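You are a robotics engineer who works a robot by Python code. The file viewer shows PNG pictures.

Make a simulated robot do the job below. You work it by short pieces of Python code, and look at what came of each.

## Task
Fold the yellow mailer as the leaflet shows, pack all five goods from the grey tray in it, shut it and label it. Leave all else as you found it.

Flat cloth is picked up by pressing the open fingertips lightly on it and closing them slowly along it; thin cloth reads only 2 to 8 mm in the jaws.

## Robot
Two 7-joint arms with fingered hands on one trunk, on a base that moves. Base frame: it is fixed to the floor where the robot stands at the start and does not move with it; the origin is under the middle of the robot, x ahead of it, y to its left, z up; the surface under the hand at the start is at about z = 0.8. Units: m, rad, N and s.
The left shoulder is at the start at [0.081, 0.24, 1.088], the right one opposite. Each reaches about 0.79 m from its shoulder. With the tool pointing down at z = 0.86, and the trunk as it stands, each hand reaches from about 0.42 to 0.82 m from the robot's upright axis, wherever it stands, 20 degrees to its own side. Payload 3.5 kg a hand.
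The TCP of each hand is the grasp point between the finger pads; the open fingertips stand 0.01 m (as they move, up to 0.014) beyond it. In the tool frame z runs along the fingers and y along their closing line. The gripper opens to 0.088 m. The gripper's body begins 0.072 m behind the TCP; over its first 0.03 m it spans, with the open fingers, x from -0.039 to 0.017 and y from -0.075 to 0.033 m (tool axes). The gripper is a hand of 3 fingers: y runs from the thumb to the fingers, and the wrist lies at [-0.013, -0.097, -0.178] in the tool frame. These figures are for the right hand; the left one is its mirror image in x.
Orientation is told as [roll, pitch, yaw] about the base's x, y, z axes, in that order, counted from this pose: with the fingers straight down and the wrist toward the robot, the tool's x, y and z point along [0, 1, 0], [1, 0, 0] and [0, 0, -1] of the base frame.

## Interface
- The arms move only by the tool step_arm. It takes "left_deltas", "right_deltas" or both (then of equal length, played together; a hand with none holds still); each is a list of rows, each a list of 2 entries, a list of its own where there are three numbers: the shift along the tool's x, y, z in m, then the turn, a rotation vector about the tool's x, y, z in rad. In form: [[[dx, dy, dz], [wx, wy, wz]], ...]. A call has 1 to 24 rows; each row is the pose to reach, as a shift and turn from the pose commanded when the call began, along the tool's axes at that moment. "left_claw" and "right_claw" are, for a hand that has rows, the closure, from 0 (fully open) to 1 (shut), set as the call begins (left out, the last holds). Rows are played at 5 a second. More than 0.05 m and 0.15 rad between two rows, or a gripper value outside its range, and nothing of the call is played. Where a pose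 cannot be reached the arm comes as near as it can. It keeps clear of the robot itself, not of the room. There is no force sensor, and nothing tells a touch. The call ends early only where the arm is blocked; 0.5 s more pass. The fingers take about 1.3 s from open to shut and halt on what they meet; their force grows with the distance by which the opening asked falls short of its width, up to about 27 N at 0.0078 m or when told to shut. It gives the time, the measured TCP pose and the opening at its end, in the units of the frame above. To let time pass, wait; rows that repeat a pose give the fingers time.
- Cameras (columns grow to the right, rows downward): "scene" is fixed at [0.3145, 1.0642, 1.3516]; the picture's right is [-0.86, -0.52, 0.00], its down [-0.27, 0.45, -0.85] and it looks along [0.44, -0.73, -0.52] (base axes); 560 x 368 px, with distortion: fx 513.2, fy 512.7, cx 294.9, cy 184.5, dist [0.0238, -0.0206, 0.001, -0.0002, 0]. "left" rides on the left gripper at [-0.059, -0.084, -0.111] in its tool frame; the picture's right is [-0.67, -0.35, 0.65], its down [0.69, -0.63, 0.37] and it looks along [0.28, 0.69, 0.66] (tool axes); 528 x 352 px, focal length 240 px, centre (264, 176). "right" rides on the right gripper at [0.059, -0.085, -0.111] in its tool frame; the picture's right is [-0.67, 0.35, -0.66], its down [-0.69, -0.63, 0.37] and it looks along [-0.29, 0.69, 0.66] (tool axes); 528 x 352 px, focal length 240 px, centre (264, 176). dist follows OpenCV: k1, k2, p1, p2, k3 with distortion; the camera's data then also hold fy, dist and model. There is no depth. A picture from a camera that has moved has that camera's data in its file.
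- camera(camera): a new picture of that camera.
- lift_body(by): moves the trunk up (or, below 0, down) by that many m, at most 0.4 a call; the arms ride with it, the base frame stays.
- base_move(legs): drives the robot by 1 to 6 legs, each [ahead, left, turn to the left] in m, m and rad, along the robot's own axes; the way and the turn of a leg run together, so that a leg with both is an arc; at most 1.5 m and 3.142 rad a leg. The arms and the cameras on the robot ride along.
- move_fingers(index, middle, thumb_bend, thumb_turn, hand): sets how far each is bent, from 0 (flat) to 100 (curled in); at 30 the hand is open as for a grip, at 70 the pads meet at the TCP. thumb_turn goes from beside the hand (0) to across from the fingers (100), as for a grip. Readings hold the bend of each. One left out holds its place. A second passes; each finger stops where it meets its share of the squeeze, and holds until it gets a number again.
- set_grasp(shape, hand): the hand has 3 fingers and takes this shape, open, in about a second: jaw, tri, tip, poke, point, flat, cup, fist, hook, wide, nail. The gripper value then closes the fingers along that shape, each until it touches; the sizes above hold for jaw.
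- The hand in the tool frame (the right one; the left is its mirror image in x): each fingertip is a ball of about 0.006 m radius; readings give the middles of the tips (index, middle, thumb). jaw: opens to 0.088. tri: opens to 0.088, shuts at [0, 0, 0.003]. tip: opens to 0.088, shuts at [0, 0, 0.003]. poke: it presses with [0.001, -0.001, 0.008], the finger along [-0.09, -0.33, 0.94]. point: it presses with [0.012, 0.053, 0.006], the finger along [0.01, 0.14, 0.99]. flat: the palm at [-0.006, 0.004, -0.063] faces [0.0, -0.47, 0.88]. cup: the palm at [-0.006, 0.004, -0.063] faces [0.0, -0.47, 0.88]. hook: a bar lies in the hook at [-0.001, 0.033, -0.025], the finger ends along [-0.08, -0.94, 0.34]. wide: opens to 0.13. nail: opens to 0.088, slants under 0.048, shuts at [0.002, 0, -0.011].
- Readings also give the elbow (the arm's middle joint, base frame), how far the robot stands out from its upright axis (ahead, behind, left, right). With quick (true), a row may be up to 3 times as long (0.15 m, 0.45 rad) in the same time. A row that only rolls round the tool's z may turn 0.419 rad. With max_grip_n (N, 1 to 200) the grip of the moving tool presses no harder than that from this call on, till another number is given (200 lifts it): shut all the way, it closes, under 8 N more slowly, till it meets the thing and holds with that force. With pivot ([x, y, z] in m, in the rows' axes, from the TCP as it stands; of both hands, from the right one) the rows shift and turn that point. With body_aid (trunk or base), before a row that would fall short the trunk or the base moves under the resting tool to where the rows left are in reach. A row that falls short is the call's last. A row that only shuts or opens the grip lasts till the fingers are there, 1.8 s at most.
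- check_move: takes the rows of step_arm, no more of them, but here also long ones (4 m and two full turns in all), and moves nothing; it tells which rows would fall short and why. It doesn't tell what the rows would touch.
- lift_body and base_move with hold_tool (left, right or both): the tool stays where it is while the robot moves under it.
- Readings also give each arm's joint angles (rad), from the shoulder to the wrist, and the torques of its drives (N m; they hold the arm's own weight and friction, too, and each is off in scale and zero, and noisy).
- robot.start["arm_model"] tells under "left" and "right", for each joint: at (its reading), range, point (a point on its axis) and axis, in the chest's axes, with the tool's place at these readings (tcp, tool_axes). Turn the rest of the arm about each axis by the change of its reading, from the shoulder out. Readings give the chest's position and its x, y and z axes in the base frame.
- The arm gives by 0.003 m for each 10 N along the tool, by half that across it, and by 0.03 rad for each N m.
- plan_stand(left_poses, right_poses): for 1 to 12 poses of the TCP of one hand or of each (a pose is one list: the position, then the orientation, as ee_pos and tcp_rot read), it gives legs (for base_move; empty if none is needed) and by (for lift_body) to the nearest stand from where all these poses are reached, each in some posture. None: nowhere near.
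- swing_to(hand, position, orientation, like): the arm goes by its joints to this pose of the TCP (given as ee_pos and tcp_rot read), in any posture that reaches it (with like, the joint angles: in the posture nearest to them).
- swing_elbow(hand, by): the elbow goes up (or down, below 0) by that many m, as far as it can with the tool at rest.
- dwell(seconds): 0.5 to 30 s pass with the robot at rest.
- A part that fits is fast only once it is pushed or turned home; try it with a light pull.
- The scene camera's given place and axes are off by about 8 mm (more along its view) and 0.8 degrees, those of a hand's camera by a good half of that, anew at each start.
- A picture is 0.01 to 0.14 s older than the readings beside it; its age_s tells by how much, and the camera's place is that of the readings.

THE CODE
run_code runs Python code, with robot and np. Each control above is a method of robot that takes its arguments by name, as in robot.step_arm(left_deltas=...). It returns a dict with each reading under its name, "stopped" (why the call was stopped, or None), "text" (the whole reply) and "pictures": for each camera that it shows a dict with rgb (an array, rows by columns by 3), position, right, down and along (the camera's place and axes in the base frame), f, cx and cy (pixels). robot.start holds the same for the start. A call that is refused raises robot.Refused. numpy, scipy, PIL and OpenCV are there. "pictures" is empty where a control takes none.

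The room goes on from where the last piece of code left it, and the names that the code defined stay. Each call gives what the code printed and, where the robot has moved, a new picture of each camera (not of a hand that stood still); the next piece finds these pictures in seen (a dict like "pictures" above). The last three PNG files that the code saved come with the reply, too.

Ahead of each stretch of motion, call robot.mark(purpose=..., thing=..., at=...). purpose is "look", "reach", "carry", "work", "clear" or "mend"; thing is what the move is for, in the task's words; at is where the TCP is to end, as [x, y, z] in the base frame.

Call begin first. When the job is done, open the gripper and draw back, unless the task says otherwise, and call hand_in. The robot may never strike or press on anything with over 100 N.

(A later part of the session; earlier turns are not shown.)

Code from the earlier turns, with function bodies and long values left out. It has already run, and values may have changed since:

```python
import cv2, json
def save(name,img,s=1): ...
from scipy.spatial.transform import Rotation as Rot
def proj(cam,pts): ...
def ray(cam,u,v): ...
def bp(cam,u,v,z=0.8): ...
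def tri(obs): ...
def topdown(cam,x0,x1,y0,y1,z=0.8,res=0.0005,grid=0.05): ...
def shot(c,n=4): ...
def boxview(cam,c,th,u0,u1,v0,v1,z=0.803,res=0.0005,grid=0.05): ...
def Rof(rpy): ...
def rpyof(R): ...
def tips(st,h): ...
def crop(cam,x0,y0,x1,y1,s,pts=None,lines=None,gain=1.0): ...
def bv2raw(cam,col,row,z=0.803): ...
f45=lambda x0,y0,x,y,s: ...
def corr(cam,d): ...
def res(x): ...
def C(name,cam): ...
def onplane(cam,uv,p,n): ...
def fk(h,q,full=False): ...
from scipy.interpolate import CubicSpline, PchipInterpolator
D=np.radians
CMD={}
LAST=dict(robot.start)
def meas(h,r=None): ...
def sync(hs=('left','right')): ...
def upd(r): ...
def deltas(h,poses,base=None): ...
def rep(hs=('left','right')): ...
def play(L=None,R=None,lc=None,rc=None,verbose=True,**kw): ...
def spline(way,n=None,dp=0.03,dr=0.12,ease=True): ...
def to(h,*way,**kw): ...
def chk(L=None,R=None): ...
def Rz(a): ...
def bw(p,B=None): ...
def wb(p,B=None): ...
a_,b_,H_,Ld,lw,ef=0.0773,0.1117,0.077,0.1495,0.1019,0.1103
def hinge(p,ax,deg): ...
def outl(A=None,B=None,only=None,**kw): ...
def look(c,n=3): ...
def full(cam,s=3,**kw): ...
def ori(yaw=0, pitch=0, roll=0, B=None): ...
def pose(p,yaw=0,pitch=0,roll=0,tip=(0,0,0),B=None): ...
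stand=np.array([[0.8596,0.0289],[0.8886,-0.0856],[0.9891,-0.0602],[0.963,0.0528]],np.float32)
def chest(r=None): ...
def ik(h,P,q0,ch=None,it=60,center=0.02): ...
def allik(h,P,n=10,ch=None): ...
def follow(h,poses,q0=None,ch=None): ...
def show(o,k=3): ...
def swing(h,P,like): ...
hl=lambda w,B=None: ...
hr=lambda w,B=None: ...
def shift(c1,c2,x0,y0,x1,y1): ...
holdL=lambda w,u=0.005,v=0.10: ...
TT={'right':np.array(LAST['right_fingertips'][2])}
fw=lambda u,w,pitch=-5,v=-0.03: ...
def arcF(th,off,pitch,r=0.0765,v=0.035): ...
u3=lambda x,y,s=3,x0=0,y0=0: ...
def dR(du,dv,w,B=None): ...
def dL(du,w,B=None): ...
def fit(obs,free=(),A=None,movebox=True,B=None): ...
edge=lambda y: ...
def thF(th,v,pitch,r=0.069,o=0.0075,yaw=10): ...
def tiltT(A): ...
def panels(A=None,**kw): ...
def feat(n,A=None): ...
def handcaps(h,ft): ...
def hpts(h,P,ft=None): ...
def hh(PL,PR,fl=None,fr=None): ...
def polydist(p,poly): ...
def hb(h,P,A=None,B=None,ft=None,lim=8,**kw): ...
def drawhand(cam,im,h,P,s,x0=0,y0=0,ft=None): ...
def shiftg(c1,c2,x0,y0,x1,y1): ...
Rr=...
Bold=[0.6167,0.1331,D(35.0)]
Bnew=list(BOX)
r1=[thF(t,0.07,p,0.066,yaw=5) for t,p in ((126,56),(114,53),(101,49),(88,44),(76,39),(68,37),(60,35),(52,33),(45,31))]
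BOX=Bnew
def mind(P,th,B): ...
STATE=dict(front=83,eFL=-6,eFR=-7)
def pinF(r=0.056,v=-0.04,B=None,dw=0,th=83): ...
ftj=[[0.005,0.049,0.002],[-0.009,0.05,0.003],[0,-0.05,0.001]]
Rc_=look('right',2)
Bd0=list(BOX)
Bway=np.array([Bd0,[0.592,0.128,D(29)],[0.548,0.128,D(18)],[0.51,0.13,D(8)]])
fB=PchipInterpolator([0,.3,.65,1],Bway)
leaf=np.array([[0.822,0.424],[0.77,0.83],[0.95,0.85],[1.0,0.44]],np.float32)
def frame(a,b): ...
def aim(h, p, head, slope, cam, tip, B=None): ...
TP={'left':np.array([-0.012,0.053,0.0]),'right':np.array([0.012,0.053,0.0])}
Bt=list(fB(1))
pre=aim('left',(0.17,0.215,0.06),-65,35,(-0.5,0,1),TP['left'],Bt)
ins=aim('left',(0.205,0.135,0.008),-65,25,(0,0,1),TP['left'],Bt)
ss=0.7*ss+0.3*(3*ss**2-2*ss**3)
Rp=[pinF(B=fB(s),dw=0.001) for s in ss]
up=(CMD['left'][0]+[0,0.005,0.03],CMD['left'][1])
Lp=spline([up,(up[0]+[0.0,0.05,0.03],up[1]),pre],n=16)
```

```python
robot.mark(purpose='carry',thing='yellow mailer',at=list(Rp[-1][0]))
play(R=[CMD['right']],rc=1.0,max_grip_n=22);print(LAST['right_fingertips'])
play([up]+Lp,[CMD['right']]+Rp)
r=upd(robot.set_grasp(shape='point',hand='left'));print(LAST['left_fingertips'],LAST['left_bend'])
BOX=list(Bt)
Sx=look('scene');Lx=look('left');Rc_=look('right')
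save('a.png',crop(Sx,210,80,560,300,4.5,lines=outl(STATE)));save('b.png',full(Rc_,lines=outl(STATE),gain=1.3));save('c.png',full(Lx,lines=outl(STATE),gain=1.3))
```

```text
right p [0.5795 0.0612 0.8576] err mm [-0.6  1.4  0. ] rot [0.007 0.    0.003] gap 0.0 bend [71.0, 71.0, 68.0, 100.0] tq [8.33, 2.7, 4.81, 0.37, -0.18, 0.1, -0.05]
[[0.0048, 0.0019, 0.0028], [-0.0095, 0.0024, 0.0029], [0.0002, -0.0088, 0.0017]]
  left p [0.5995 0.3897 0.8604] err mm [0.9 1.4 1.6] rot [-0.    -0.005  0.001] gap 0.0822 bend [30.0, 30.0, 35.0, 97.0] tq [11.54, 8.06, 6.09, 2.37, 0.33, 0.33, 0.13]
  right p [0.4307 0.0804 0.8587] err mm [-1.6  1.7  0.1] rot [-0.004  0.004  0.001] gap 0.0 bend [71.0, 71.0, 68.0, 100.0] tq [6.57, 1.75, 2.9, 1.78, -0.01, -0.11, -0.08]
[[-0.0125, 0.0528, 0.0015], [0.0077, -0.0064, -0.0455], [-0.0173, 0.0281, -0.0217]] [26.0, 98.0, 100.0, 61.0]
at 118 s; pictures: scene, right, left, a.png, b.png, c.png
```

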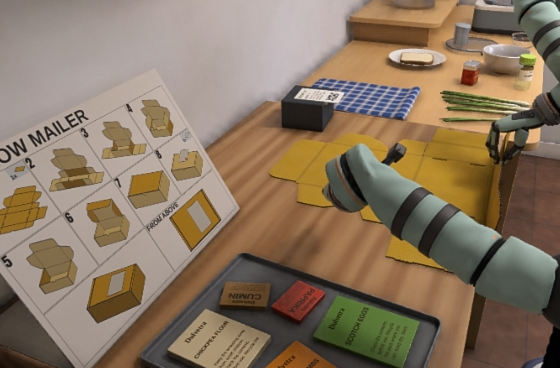

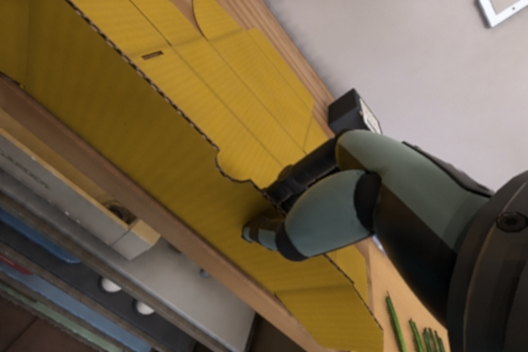

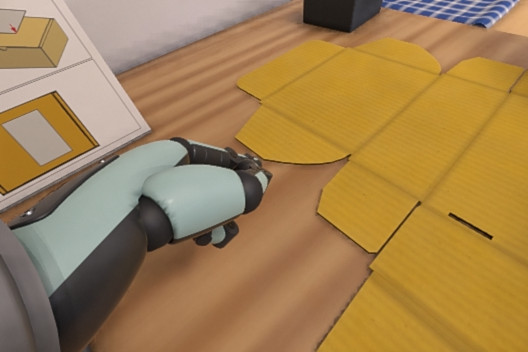

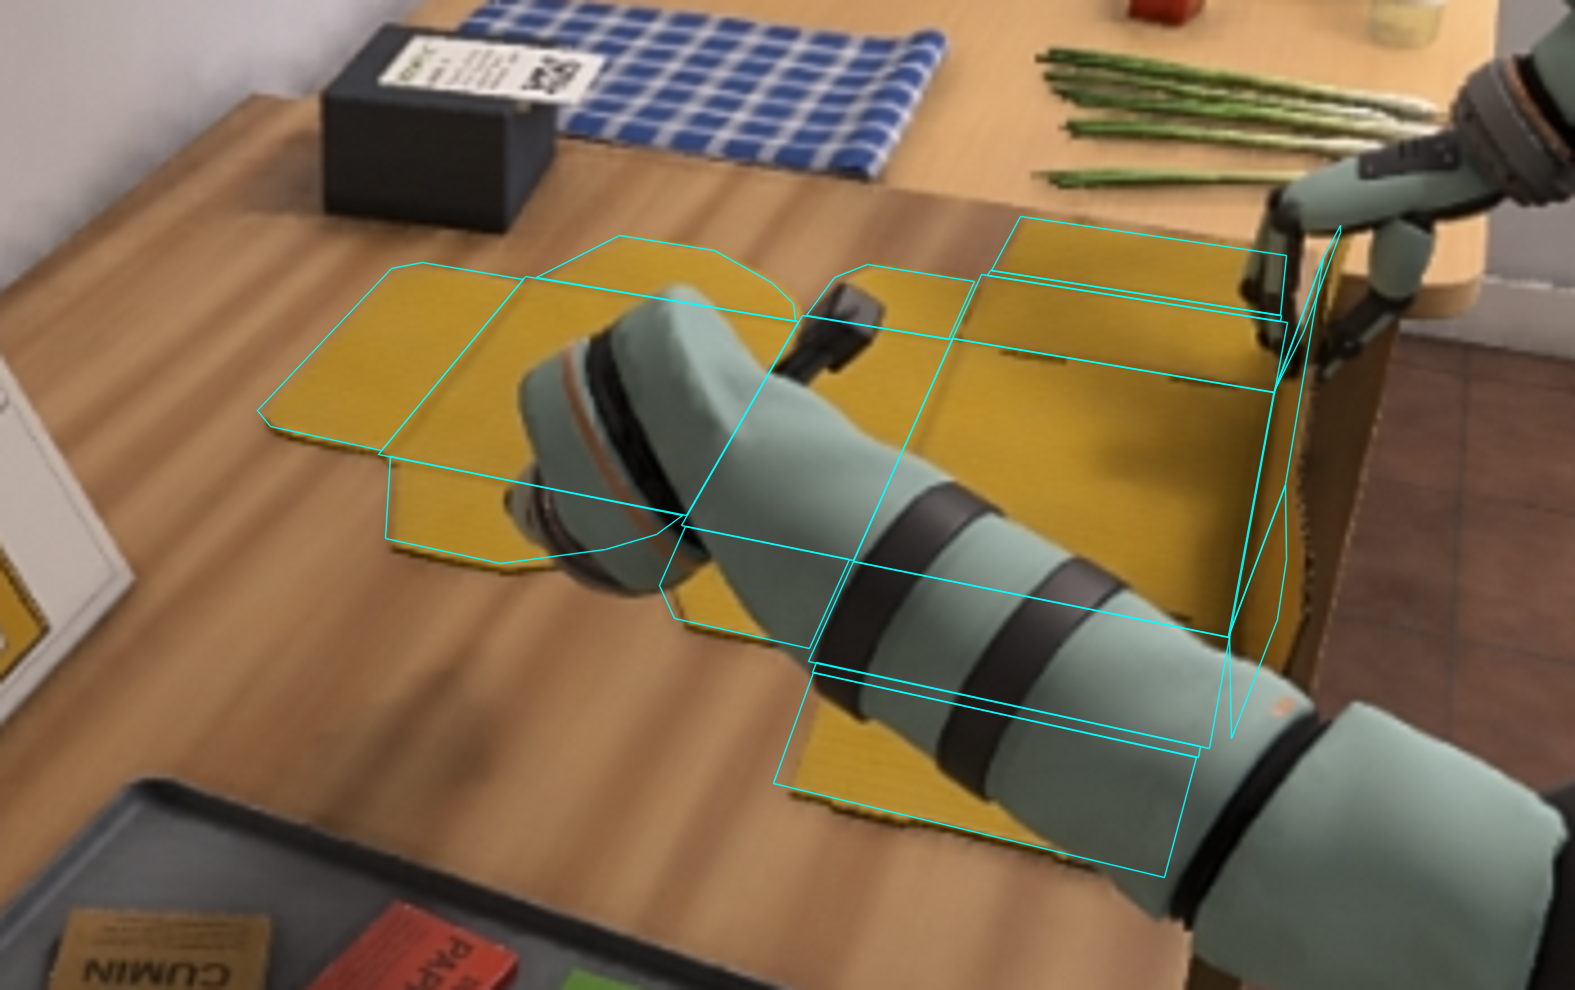

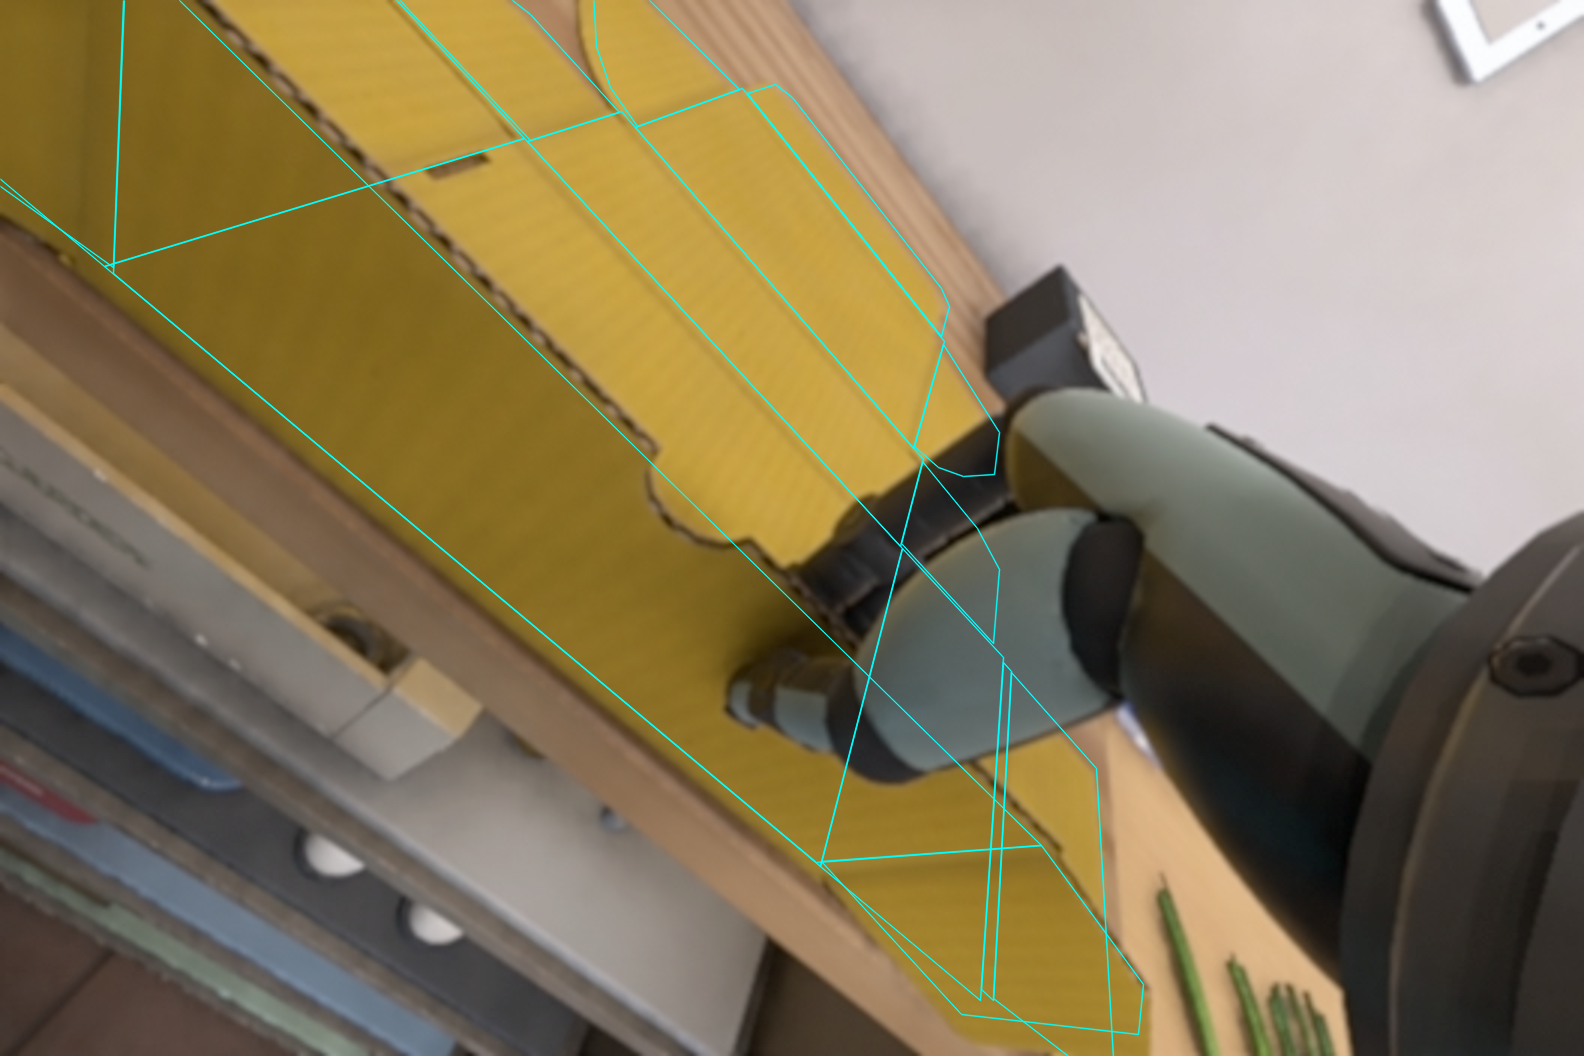

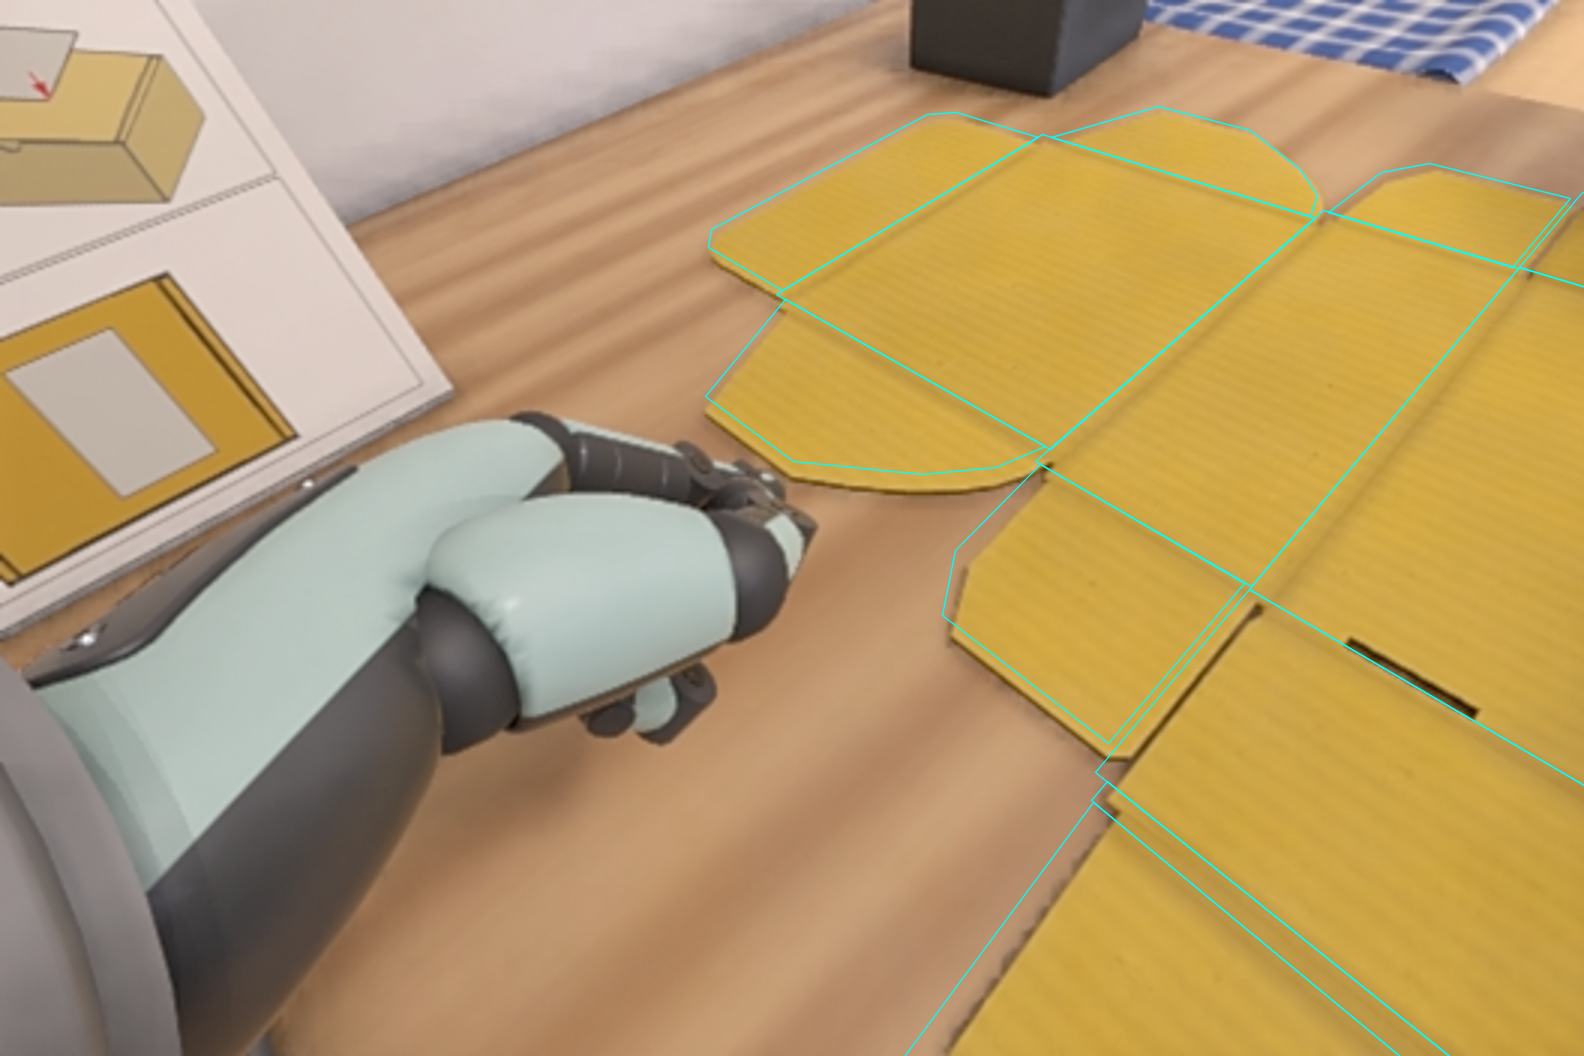

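```python
BOX,STATE=fit([(Lx,'B2L',u3(1348,641)),(Lx,'B1L',u3(1476,713)),(Lx,'cBL',u3(1258,610)),(Lx,'cBR',u3(1530,274)),(Lx,('back',3),u3(1046,472)),(Lx,('back',2),u3(1324,221)),(Lx,('sL',1),u3(1108,798)),(Lx,('dL',4),u3(707,408)),(Lx,('eBL',2),u3(951,634)),
 (Rc_,'B2L',u3(488,158)),(Rc_,'B1L',u3(428,175)),(Rc_,('front',2),u3(1060,848)),(Sx,('iL',1),u3(790,792,4.5,210,80)),(Sx,'B2R',u3(1001,352,4.5,210,80)),(Sx,'F2R',u3(1238,388,4.5,210,80))],free=('front',),A=STATE)
TP['left']=np.array([-0.0125,0.0528,0.0015])
print(wb(tips(LAST,'right')),wb(tips(LAST,'left')))
def lifted(h,A=None):
    # blank pivoting about the tuck's far end, front crease raised by h
    ang=np.degrees(np.arcsin(h/0.452));T=hinge((0.375,0),(0,1,0),ang);return {n:p@T[:3,:3].T+T[:3,3] for n,p in panels(A).items()}
def hbP(h,P,PP,lim=8,ft=None):
    p,r,n=hpts(h,P,ft);p=wb(p);out={}
    DD={k:polydist(p,v)-r-0.001 for k,v in PP.items()};DD['table']=p[:,2]-r
    for k,d in DD.items():
        for nm in np.unique(n):
            m=d[n==nm].min()*1e3
            if m<lim: out[k+':'+str(nm)]=round(m)
    return out
for sl in (18,22,26):
  for hd in (-65,-75):
    ins=aim('left',(0.222,0.148,0.0075),hd,sl,(0,0,1),TP['left'])
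    print(sl,hd,hbP('left',ins,lifted(0.06,STATE),lim=10),wb(ins[0]+ins[1]@[0.013,-0.097,-0.178]))
```

```text
box [0.5056 0.1309] 8.7 {'front': np.float64(84.8)} res [ 0.  -0.9  0.  -0.6  1.9 -1.5 -1.5 -0.5 -0.8  0.8  1.  -1.8  1.7 -0.3 -0.5  0.4  0.4  0.  -0.1  0.3  0.   1.5 -6.2 -0.5  0.4  0.1 -0.5  0.2 -0.9  0.7]
[[-0.0777 -0.0315  0.056 ]
 [-0.0775 -0.0469  0.0562]
 [-0.0887 -0.0371  0.0561]] [[0.177  0.2117 0.0609]
 [0.1414 0.2735 0.0931]
 [0.16   0.2291 0.085 ]]
18 -65 {'dL:ix1': 3, 'dL:ix2': -1, 'dL:ix3': 4, 'dL:th3': 3, 'table:ix2': 4, 'table:ix3': 1, 'table:mid1': -2, 'table:mid2': -2, 'table:palm': 1} [0.1333 0.3488 0.0918]
18 -75 {'dL:ix1': 2, 'dL:ix2': -2, 'dL:ix3': 3, 'dL:th3': 2, 'table:ix2': 4, 'table:ix3': 1, 'table:mid1': -2, 'table:mid2': -2, 'table:palm': 1} [0.1695 0.3612 0.0918]
22 -65 {'dL:ix1': 2, 'dL:ix2': -3, 'dL:ix3': 3, 'dL:th3': 2, 'table:ix2': 5, 'table:ix3': 1, 'table:mid1': 1, 'table:mid2': 2, 'table:palm': 6} [0.136  0.343  0.1069]
22 -75 {'dL:ix1': 1, 'dL:ix2': -4, 'dL:ix3': 3, 'dL:th3': 2, 'table:ix2': 5, 'table:ix3': 1, 'table:mid1': 1, 'table:mid2': 2, 'table:palm': 6} [0.1712 0.355  0.1069]
26 -65 {'dL:ix1': 1, 'dL:ix2': -4, 'dL:ix3': 2, 'dL:th3': 2, 'table:ix2': 5, 'table:ix3': 1, 'table:mid1': 4, 'table:mid2': 5} [0.1391 0.3363 0.1215]
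26 -75 {'dL:ix1': 0, 'dL:ix2': -5, 'dL:ix3': 2, 'dL:th3': 2, 'table:ix2': 5, 'table:ix3': 1, 'table:mid1': 4, 'table:mid2': 5} [0.1731 0.3478 0.1215]
at 118 s; pictures: none, as the robot has not moved
```

```python
def lidpt(be,r,v,lam=0,dl=0,o=0.0075):
    # point o outside the back wall / lid / dust flap, r measured along the panels from the back crease
    P=np.array([a_,0,0.002]);e=lambda t:np.array([np.cos(D(t)),0,np.sin(D(t))]);n=lambda t:np.array([-np.sin(D(t)),0,np.cos(D(t))])
    if r<=H_: q=P+r*e(be)-o*n(be)
    else: q=P+H_*e(be)+(r-H_)*e(be+lam)+(max(0,abs(v)-lw)*np.tan(D(dl))-o)*n(be+lam)
    q[1]=v;return q
KEY=np.array([ # beta r v head slope camangle lam dl
[9,.145,.138,-68,13,0,2,3],[30,.145,.132,-72,2,25,9,8],[55,.135,.118,-85,2,50,9,5],[80,.11,.092,-102,12,70,6,0],[105,.074,.08,-104,30,72,0,0],[130,.067,.08,-98,40,70,0,0]])
fK=PchipInterpolator(KEY[:,0],KEY[:,1:])
def backP(be):
    r,v,hd,sl,ca,lam,dl=fK(be)
    return aim('left',lidpt(be,r,v,lam,dl),hd,sl,(-np.sin(D(ca)),0,np.cos(D(ca))),TP['left']),dict(back=be,lid=lam,dL=dl)
ftj=[[0.005,0.049,0.002],[-0.009,0.05,0.003],[0,-0.05,0.001]]
def holdR(w,u=-0.02,v=-0.085,yaw=80,roll=-18): return pose((u,v,w),yaw,1,roll)
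HR=holdR(0.006);print(wb(HR[0]+HR[1]@np.array(ftj).T.T[0]),wb(np.array(ftj)@HR[1].T+HR[0]),wb(HR[0]+HR[1]@[-0.013,-0.097,-0.178]))
bes=np.arange(9,131,11)
for be in bes:
    P,A=backP(be);print(be,hb('left',P,{**STATE,**A},lim=4),{k:v for k,v in hb('right',HR,{**STATE,**A},ft=ftj,lim=10).items() if k[:2] not in('ba','ta','sR') or k[:4]=='back'},hh(P,HR,fr=ftj)[0])
show(follow('left',[backP(b)[0] for b in bes]),1)
show(follow('right',spline([CMD['right'],HR])),4)
```

```text
[-0.0156 -0.036   0.0034] [[-0.0156 -0.036   0.0034]
 [-0.002  -0.0374  0.0068]
 [-0.0284 -0.1343  0.0042]] [-0.0794 -0.1761  0.1776]
9 {'dL:ix1': -6, 'dL:ix2': -6, 'dL:ix3': -1, 'dL:th3': 3} {} 265
20 {'dL:ix1': -3, 'dL:ix2': -2, 'dL:ix3': 0, 'dL:th3': 0} {} 261
31 {'dL:ix1': -2, 'dL:ix2': -1, 'dL:ix3': 1, 'dL:th3': -1} {} 251
42 {'dL:ix1': -3, 'dL:ix2': -1, 'dL:ix3': 1, 'dL:th2': 3, 'dL:th3': -2} {} 237
53 {'dL:ix1': -1, 'dL:ix2': 1, 'dL:ix3': 1, 'dL:th2': -1, 'dL:th3': -4} {} 220
64 {'lid:ix3': 3, 'dL:ix1': 2, 'dL:ix2': 1, 'dL:ix3': 1, 'dL:palm': -1, 'dL:th2': -7, 'dL:th3': -7} {} 198
75 {'lid:ix2': 3, 'lid:ix3': 1, 'dL:ix2': 2, 'dL:ix3': 2, 'dL:th2': -6, 'dL:th3': -5} {} 173
86 {'lid:ix2': 4, 'lid:ix3': 1, 'dL:th2': -4, 'dL:th3': -3} {} 151
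97 {'back:ix3': 3, 'lid:ix3': 1, 'dL:th2': -2, 'dL:th3': -1} {} 132
108 {'back:ix3': 1, 'lid:ix3': 2, 'dL:th2': 1, 'dL:th3': 2} {} 120
119 {'back:ix3': 1, 'dL:th2': 3} {} 113
130 {'back:ix3': 1} {'lid:palm': 9, 'lid:ring': 1, 'dR:palm': 7, 'dR:ring': -15, 'dR:wrist': -26} 107
   0 [ 0.93  0.5  -0.16  0.87  2.13 -1.45  0.59] e0.000 m0.74 [0.31 0.46 0.91]
   1 [ 0.89  0.42  0.05  0.95  2.08 -1.54  0.4 ] e0.000 m0.78 [0.3  0.44 0.89]
   2 [ 0.86  0.37  0.16  1.04  2.05 -1.62  0.27] e0.000 m0.77 [0.3  0.43 0.88]
   3 [ 0.87  0.34  0.22  1.1   2.05 -1.74  0.16] e0.000 m0.75 [0.3  0.43 0.88]
   4 [ 0.89  0.33  0.25  1.12  2.11 -1.87  0.03] e0.000 m0.73 [0.3  0.42 0.89]
   5 [ 0.92  0.33  0.23  1.11  2.2  -2.   -0.1 ] e0.000 m0.66 [0.31 0.42 0.89]
   6 [ 0.96  0.36  0.13  1.1   2.28 -2.09 -0.2 ] e0.000 m0.59 [0.32 0.43 0.9 ]
   7 [ 0.92  0.41  0.02  1.22  2.27 -2.06 -0.18] e0.000 m0.60 [0.31 0.44 0.9 ]
   8 [ 0.9   0.47 -0.11  1.34  2.2  -2.   -0.15] e0.000 m0.66 [0.3  0.45 0.9 ]
   9 [ 0.89  0.54 -0.21  1.45  2.15 -1.94 -0.1 ] e0.000 m0.72 [0.3  0.47 0.91]
   10 [ 0.87  0.6  -0.28  1.57  2.08 -1.87 -0.04] e0.000 m0.78 [0.29 0.48 0.91]
   11 [ 0.84  0.66 -0.33  1.7   1.99 -1.79  0.02] e0.000 m0.82 [0.28 0.5  0.91]
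   0 [ 1.64  0.76 -1.62  2.48  1.31 -2.12  2.76] e0.000 m0.04 [ 0.47 -0.19  1.09]
   4 [ 1.26  0.92 -1.33  2.47  0.94 -1.78  1.88] e0.000 m0.04 [ 0.43 -0.27  1.02]
   8 [ 1.2   1.08 -1.3   2.38  0.83 -1.21  1.14] e0.000 m0.13 [ 0.41 -0.32  1.03]
   12 [ 1.26  1.15 -1.36  2.24  1.01 -0.81  0.44] e0.000 m0.28 [ 0.41 -0.33  1.05]
   13 [ 1.28  1.16 -1.39  2.2   1.09 -0.75  0.26] e0.000 m0.31 [ 0.41 -0.33  1.06]
at 118 s; pictures: none, as the robot has not moved
```

```python
for v in (-0.105,-0.12,-0.135):
  for yaw in (70,80,90):
    for roll in (-18,-26):
      for u in (-0.02,-0.03):
        P=holdR(0.0095,u,v,yaw,roll);o=hb('right',P,{**STATE,'back':132},ft=ftj,lim=30)
        roof=min([x for k,x in o.items() if k.split(':')[0] in('lid','dR','back','eBR','tuck')]+[30]);fr=min([x for k,x in o.items() if k.split(':')[0] in('front','eFR')]+[30])
        if roof>-3 and fr>2: print(v,yaw,roll,u,roof,fr,np.round(wb(np.array(ftj)@P[1].T+P[0])[[0,2]],3).tolist())
```

```text
-0.135 70 -26 -0.02 -2 10 [[-0.007, -0.088, 0.006], [-0.037, -0.182, 0.008]]
at 118 s; pictures: none, as the robot has not moved
```

```python
def rotP(P,pt,ax,deg,B=None):
    B=BOX if B is None else B
    Rw=Rot.from_rotvec(Rz(B[2])@np.array(ax,float)*D(deg)).as_matrix();c=bw(pt,B);return (c+Rw@(P[0]-c),Rw@P[1])
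G0=CMD['right'];GT=lambda a:rotP(G0,(0.375,0,0),(0,1,0),a)
pre2=aim('left',(0.204,0.188,0.010),-66,24,(0,0,1),TP['left'])
ins=aim('left',(0.222,0.147,0.0085),-66,23,(0,0,1),TP['left'])
robot.mark(purpose='reach',thing='back wall and lid of the mailer',at=list(ins[0]))
Lp=to('left',pre2,n=7);Rp=[GT(a) for a in (1,2.8,5,7.2,9,10,10.5)]
print([hbP('left',l,lifted(0.452*np.sin(D(a)),STATE)) for l,a in zip(Lp,(1,2.8,5,7.2,9,10,10.5))])
r=chk(Lp+[ins],Rp)
play(Lp,Rp)
Lx=look('left');Sx=look('scene')
ol=[bw(np.vstack([p,p[:1]])) for p in lifted(0.452*np.sin(D(10.5)),STATE).values()]
save('a.png',full(Lx,lines=ol,pts=tips(LAST,'left'),gain=1.3));save('b.png',crop(Sx,210,40,560,300,4.5,lines=ol))
```

```text
[{}, {}, {}, {}, {}, {}, {'table:ix2': 7, 'table:ix3': 4, 'table:mid1': 5, 'table:mid2': 6}]
every row is in reach
left fingertips at the last pose, as now bent (base frame): [[0.703, 0.311, 0.809], [0.651, 0.365, 0.832], [0.686, 0.331, 0.831]]
right fingertips at the last pose, as now bent (base frame): [[0.451, 0.088, 0.937], [0.453, 0.074, 0.937], [0.442, 0.082, 0.939]]
  left p [0.6274 0.3576 0.8192] err mm [1.1 0.2 0.1] rot [-0.001  0.002  0.001] gap 0.0002 bend [29.0, 100.0, 99.0, 87.0] tq [12.73, 7.67, 5.22, 3.22, 0.36, 0.33, 0.04]
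  right p [0.4501 0.0825 0.9407] err mm [-0.3  1.1  0.1] rot [ 0.005  0.003 -0.   ] gap 0.0 bend [71.0, 71.0, 68.0, 100.0] tq [6.39, 1.61, 3.38, -0.79, -0.18, -0.11, -0.04]
at 120 s; pictures: scene, right, left, a.png, b.png
```

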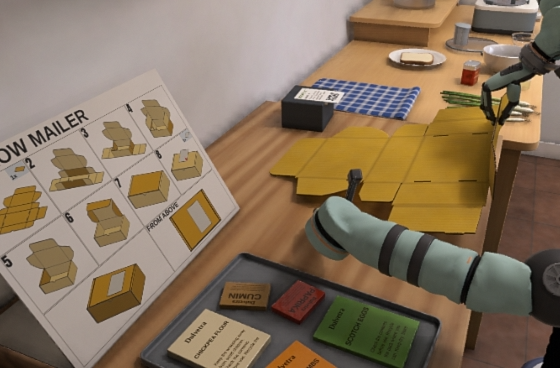

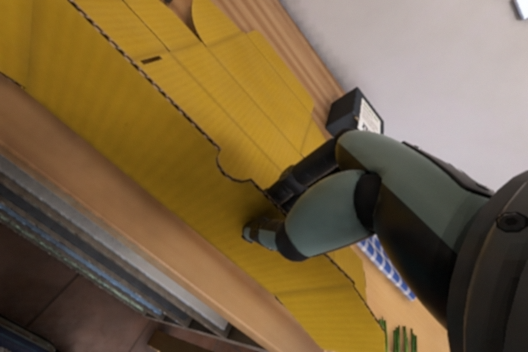

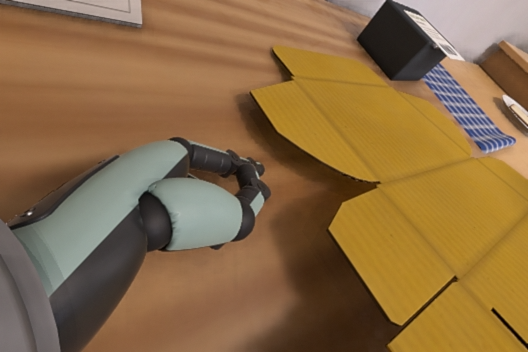

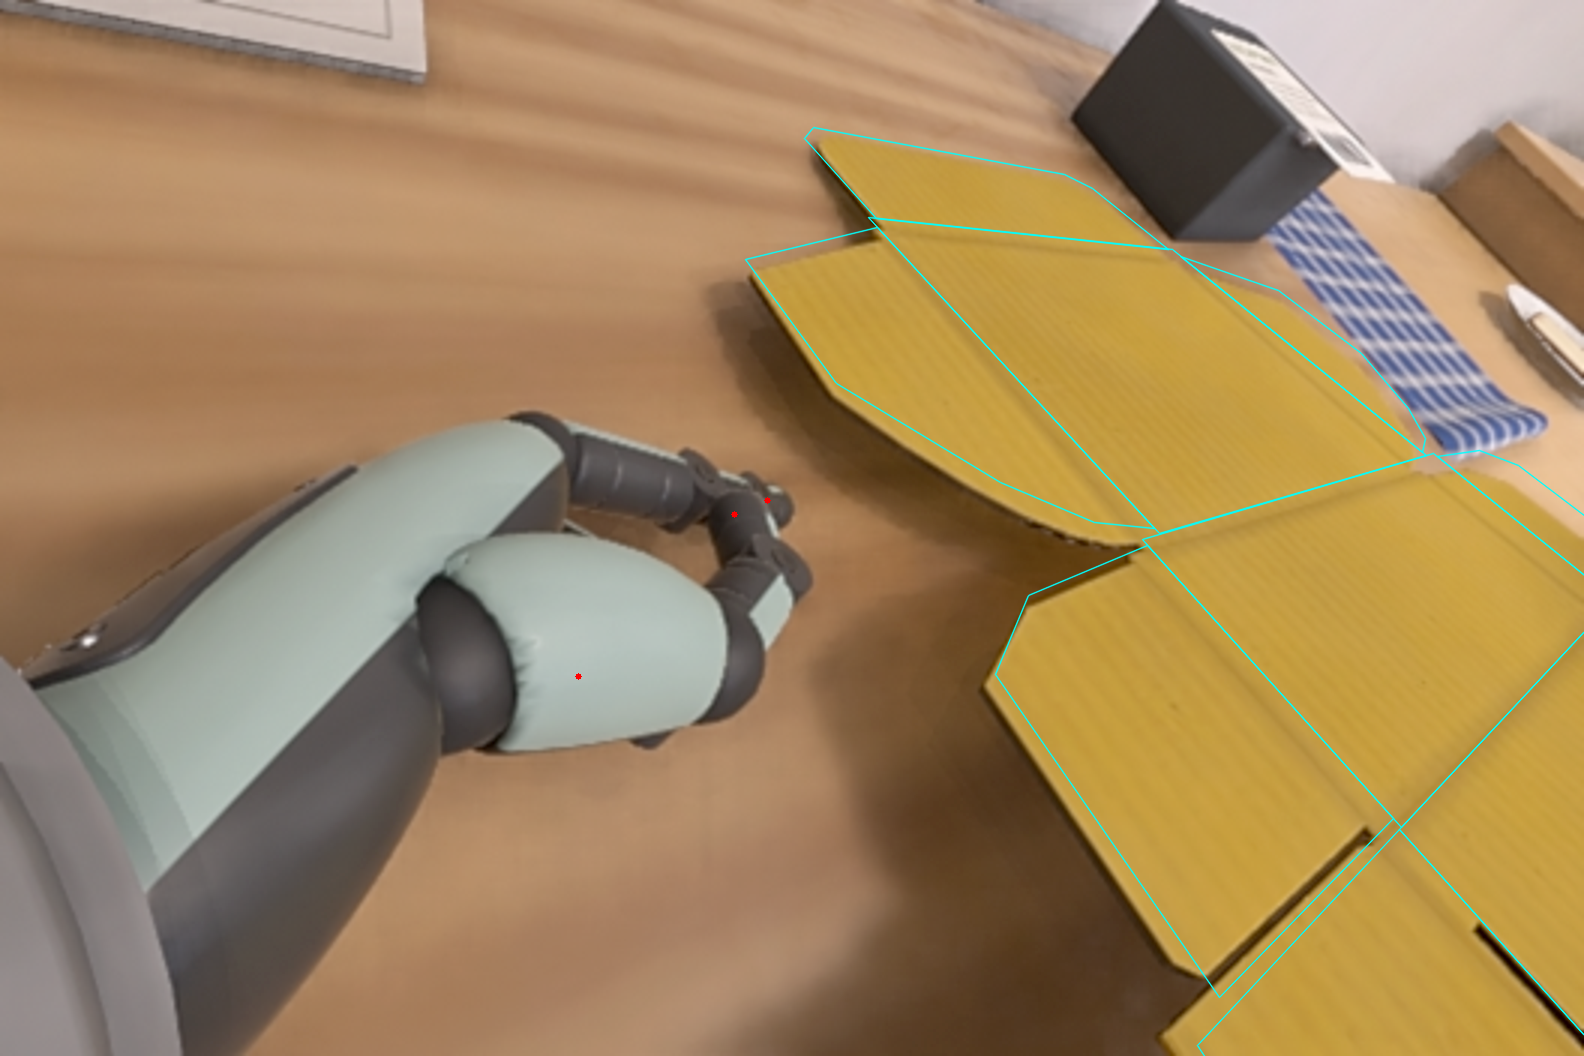

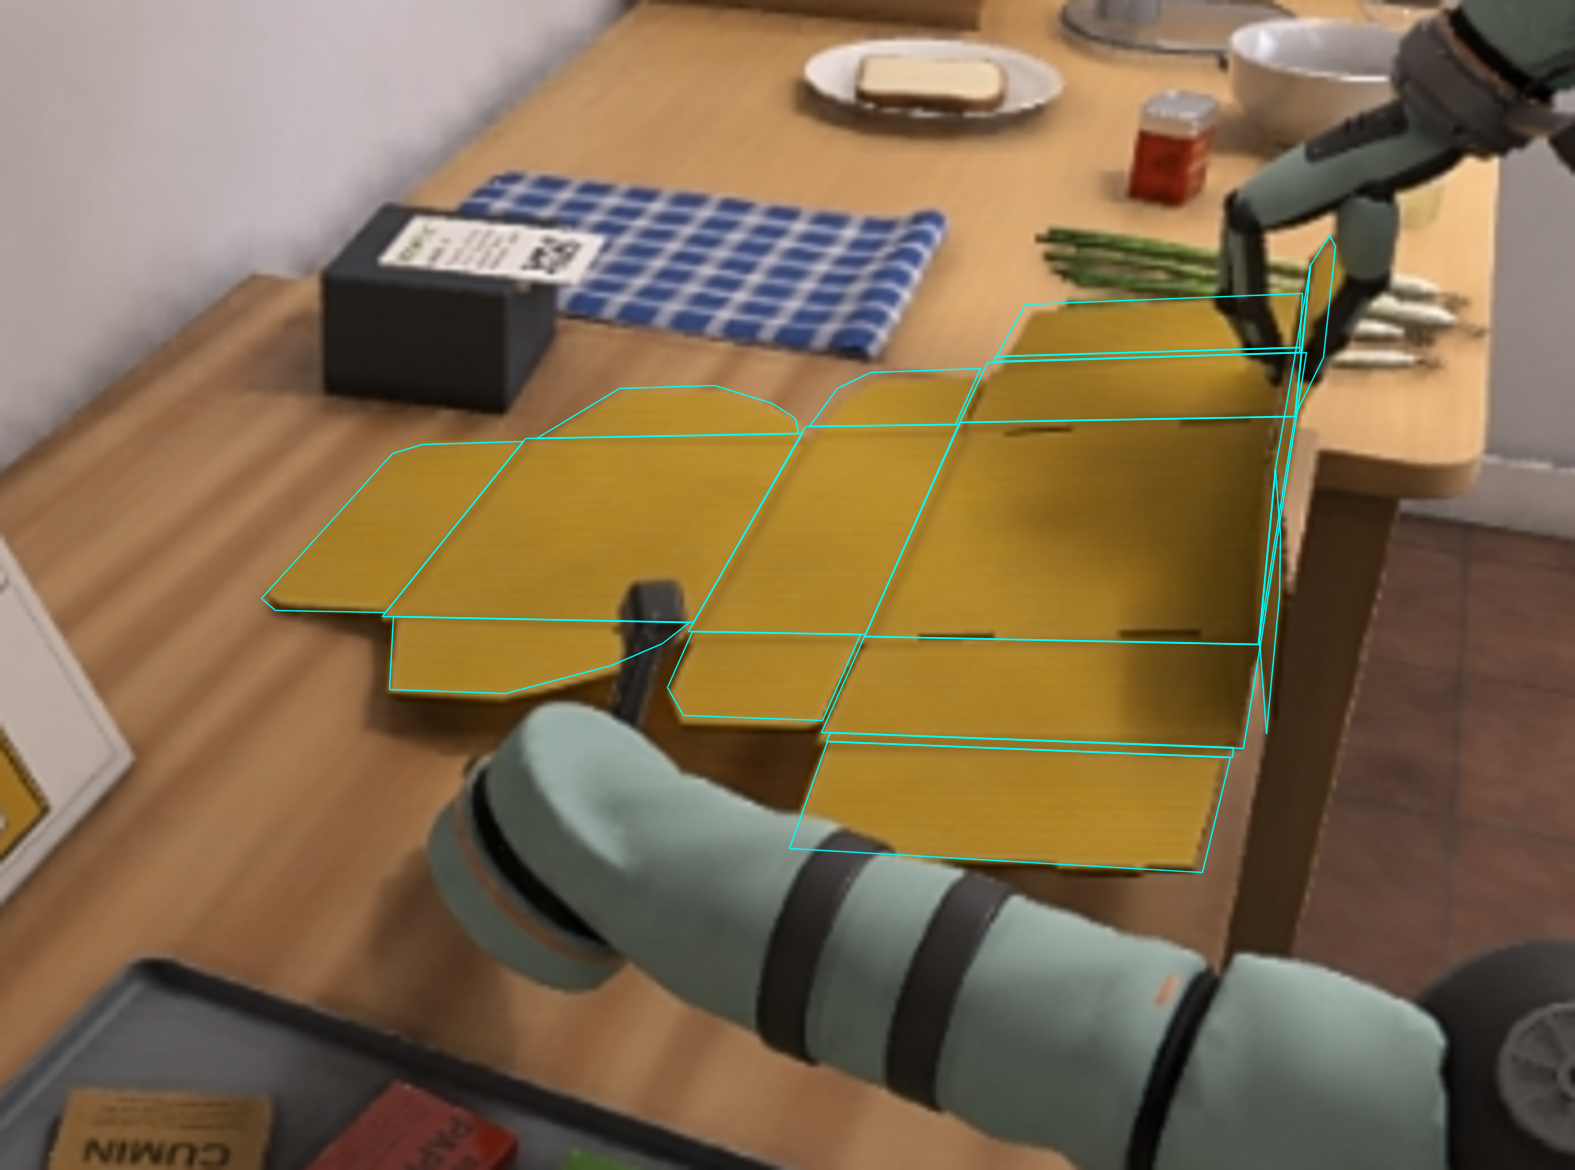

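```python
import inspect
names=['proj','ray','bp','tri','look','crop','full','save','u3','Rof','rpyof','bw','wb','panels','outl','feat','fit','upd','meas','sync','rep','tips','play','to','spline','chk','swing','pose','ori','aim','rotP','holdL','holdR','pinF','thF','lidpt','backP','lifted','GT','hpts','hh','hb','hbP','drawhand','follow','show','allik','ik','fk','boxview','topdown','shiftg','shot']
cs=look('scene');cl=look('left');cr=look('right')
save('s.png',full(cs,3));save('l.png',full(cl,2));save('r.png',full(cr,2))
```

```text
at 120 s; pictures: s.png, l.png, r.png
```

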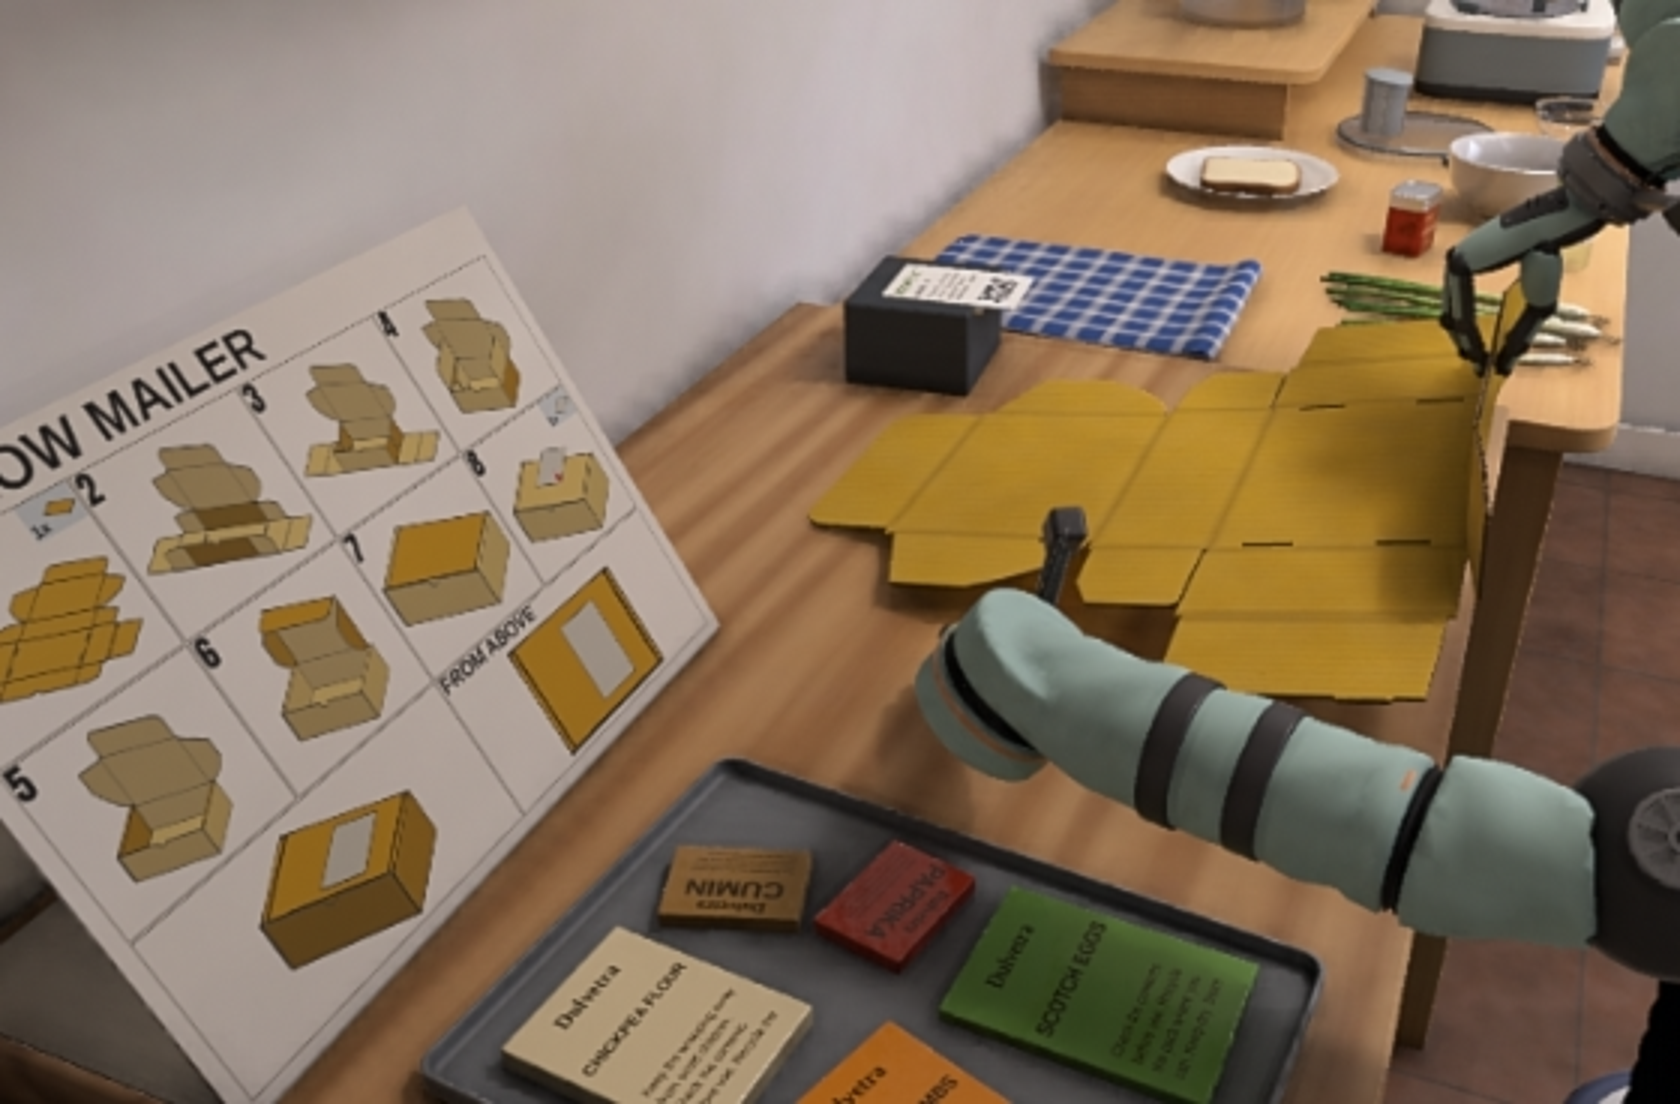

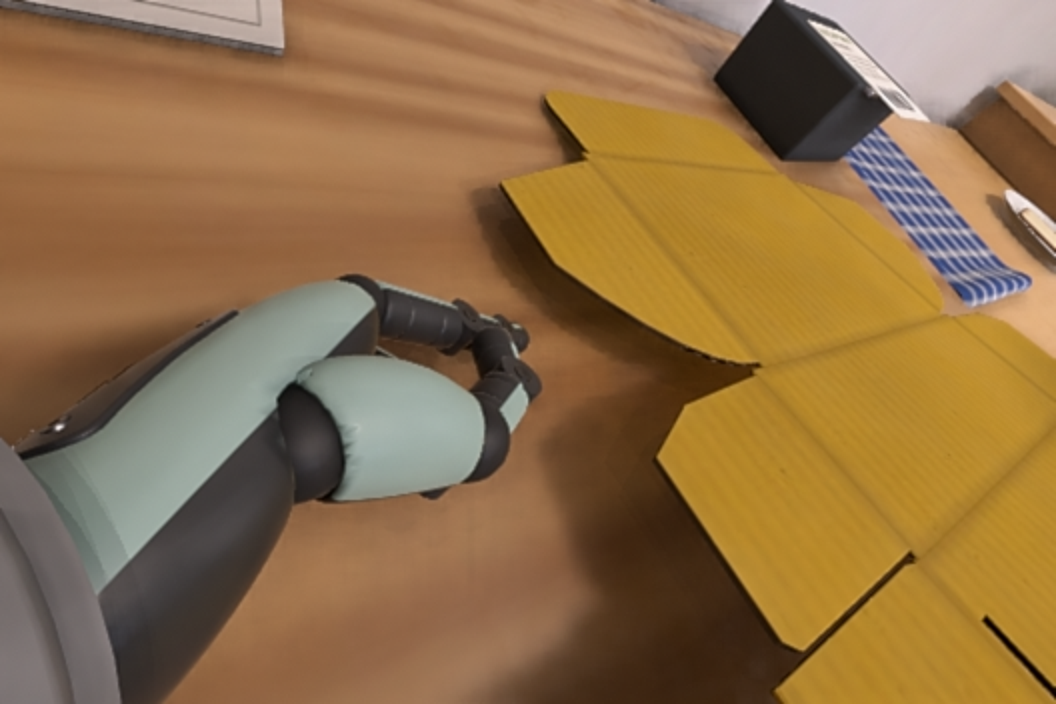

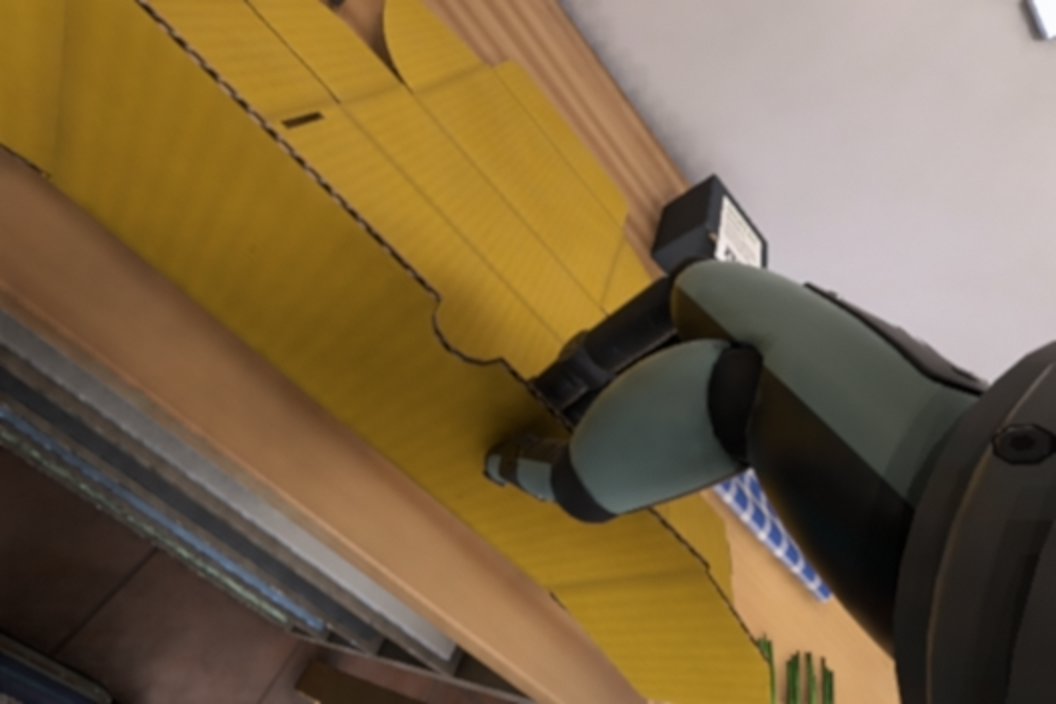

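```python
for be in (9,20,40,60,80,100,115,128): print(be,np.round(fK(be),3))
print(TT, ftj)
print(LAST['left_fingertips'],LAST['left_bend'])
```

```text
9 [  0.145   0.138 -68.     13.      0.      2.      3.   ]
20 [  0.145   0.135 -69.488   5.204  13.589   6.961   6.68 ]
40 [  0.143   0.127 -76.152   2.     35.59    9.      7.304]
60 [  0.132   0.113 -88.539   2.629  54.808   8.816   4.   ]
80 [   0.11     0.092 -102.      12.      70.       6.       0.   ]
100 [   0.078    0.081 -103.907   26.894   71.908    0.496    0.   ]
115 [   0.07     0.08  -102.848   34.795   71.68     0.       0.   ]
128 [  0.067   0.08  -98.786  39.488  70.307   0.      0.   ]
{'right': array([ 0.0015, -0.022 , -0.011 ]), 'left': array([ 0.    , -0.0503,  0.001 ])} [[0.005, 0.049, 0.002], [-0.009, 0.05, 0.003], [0, -0.05, 0.001]]
[[-0.0113, 0.0505, 0.0026], [0.0079, -0.0059, -0.049], [-0.015, 0.0257, -0.0225]] [29.0, 100.0, 99.0, 87.0]
at 120 s; pictures: none, as the robot has not moved
```

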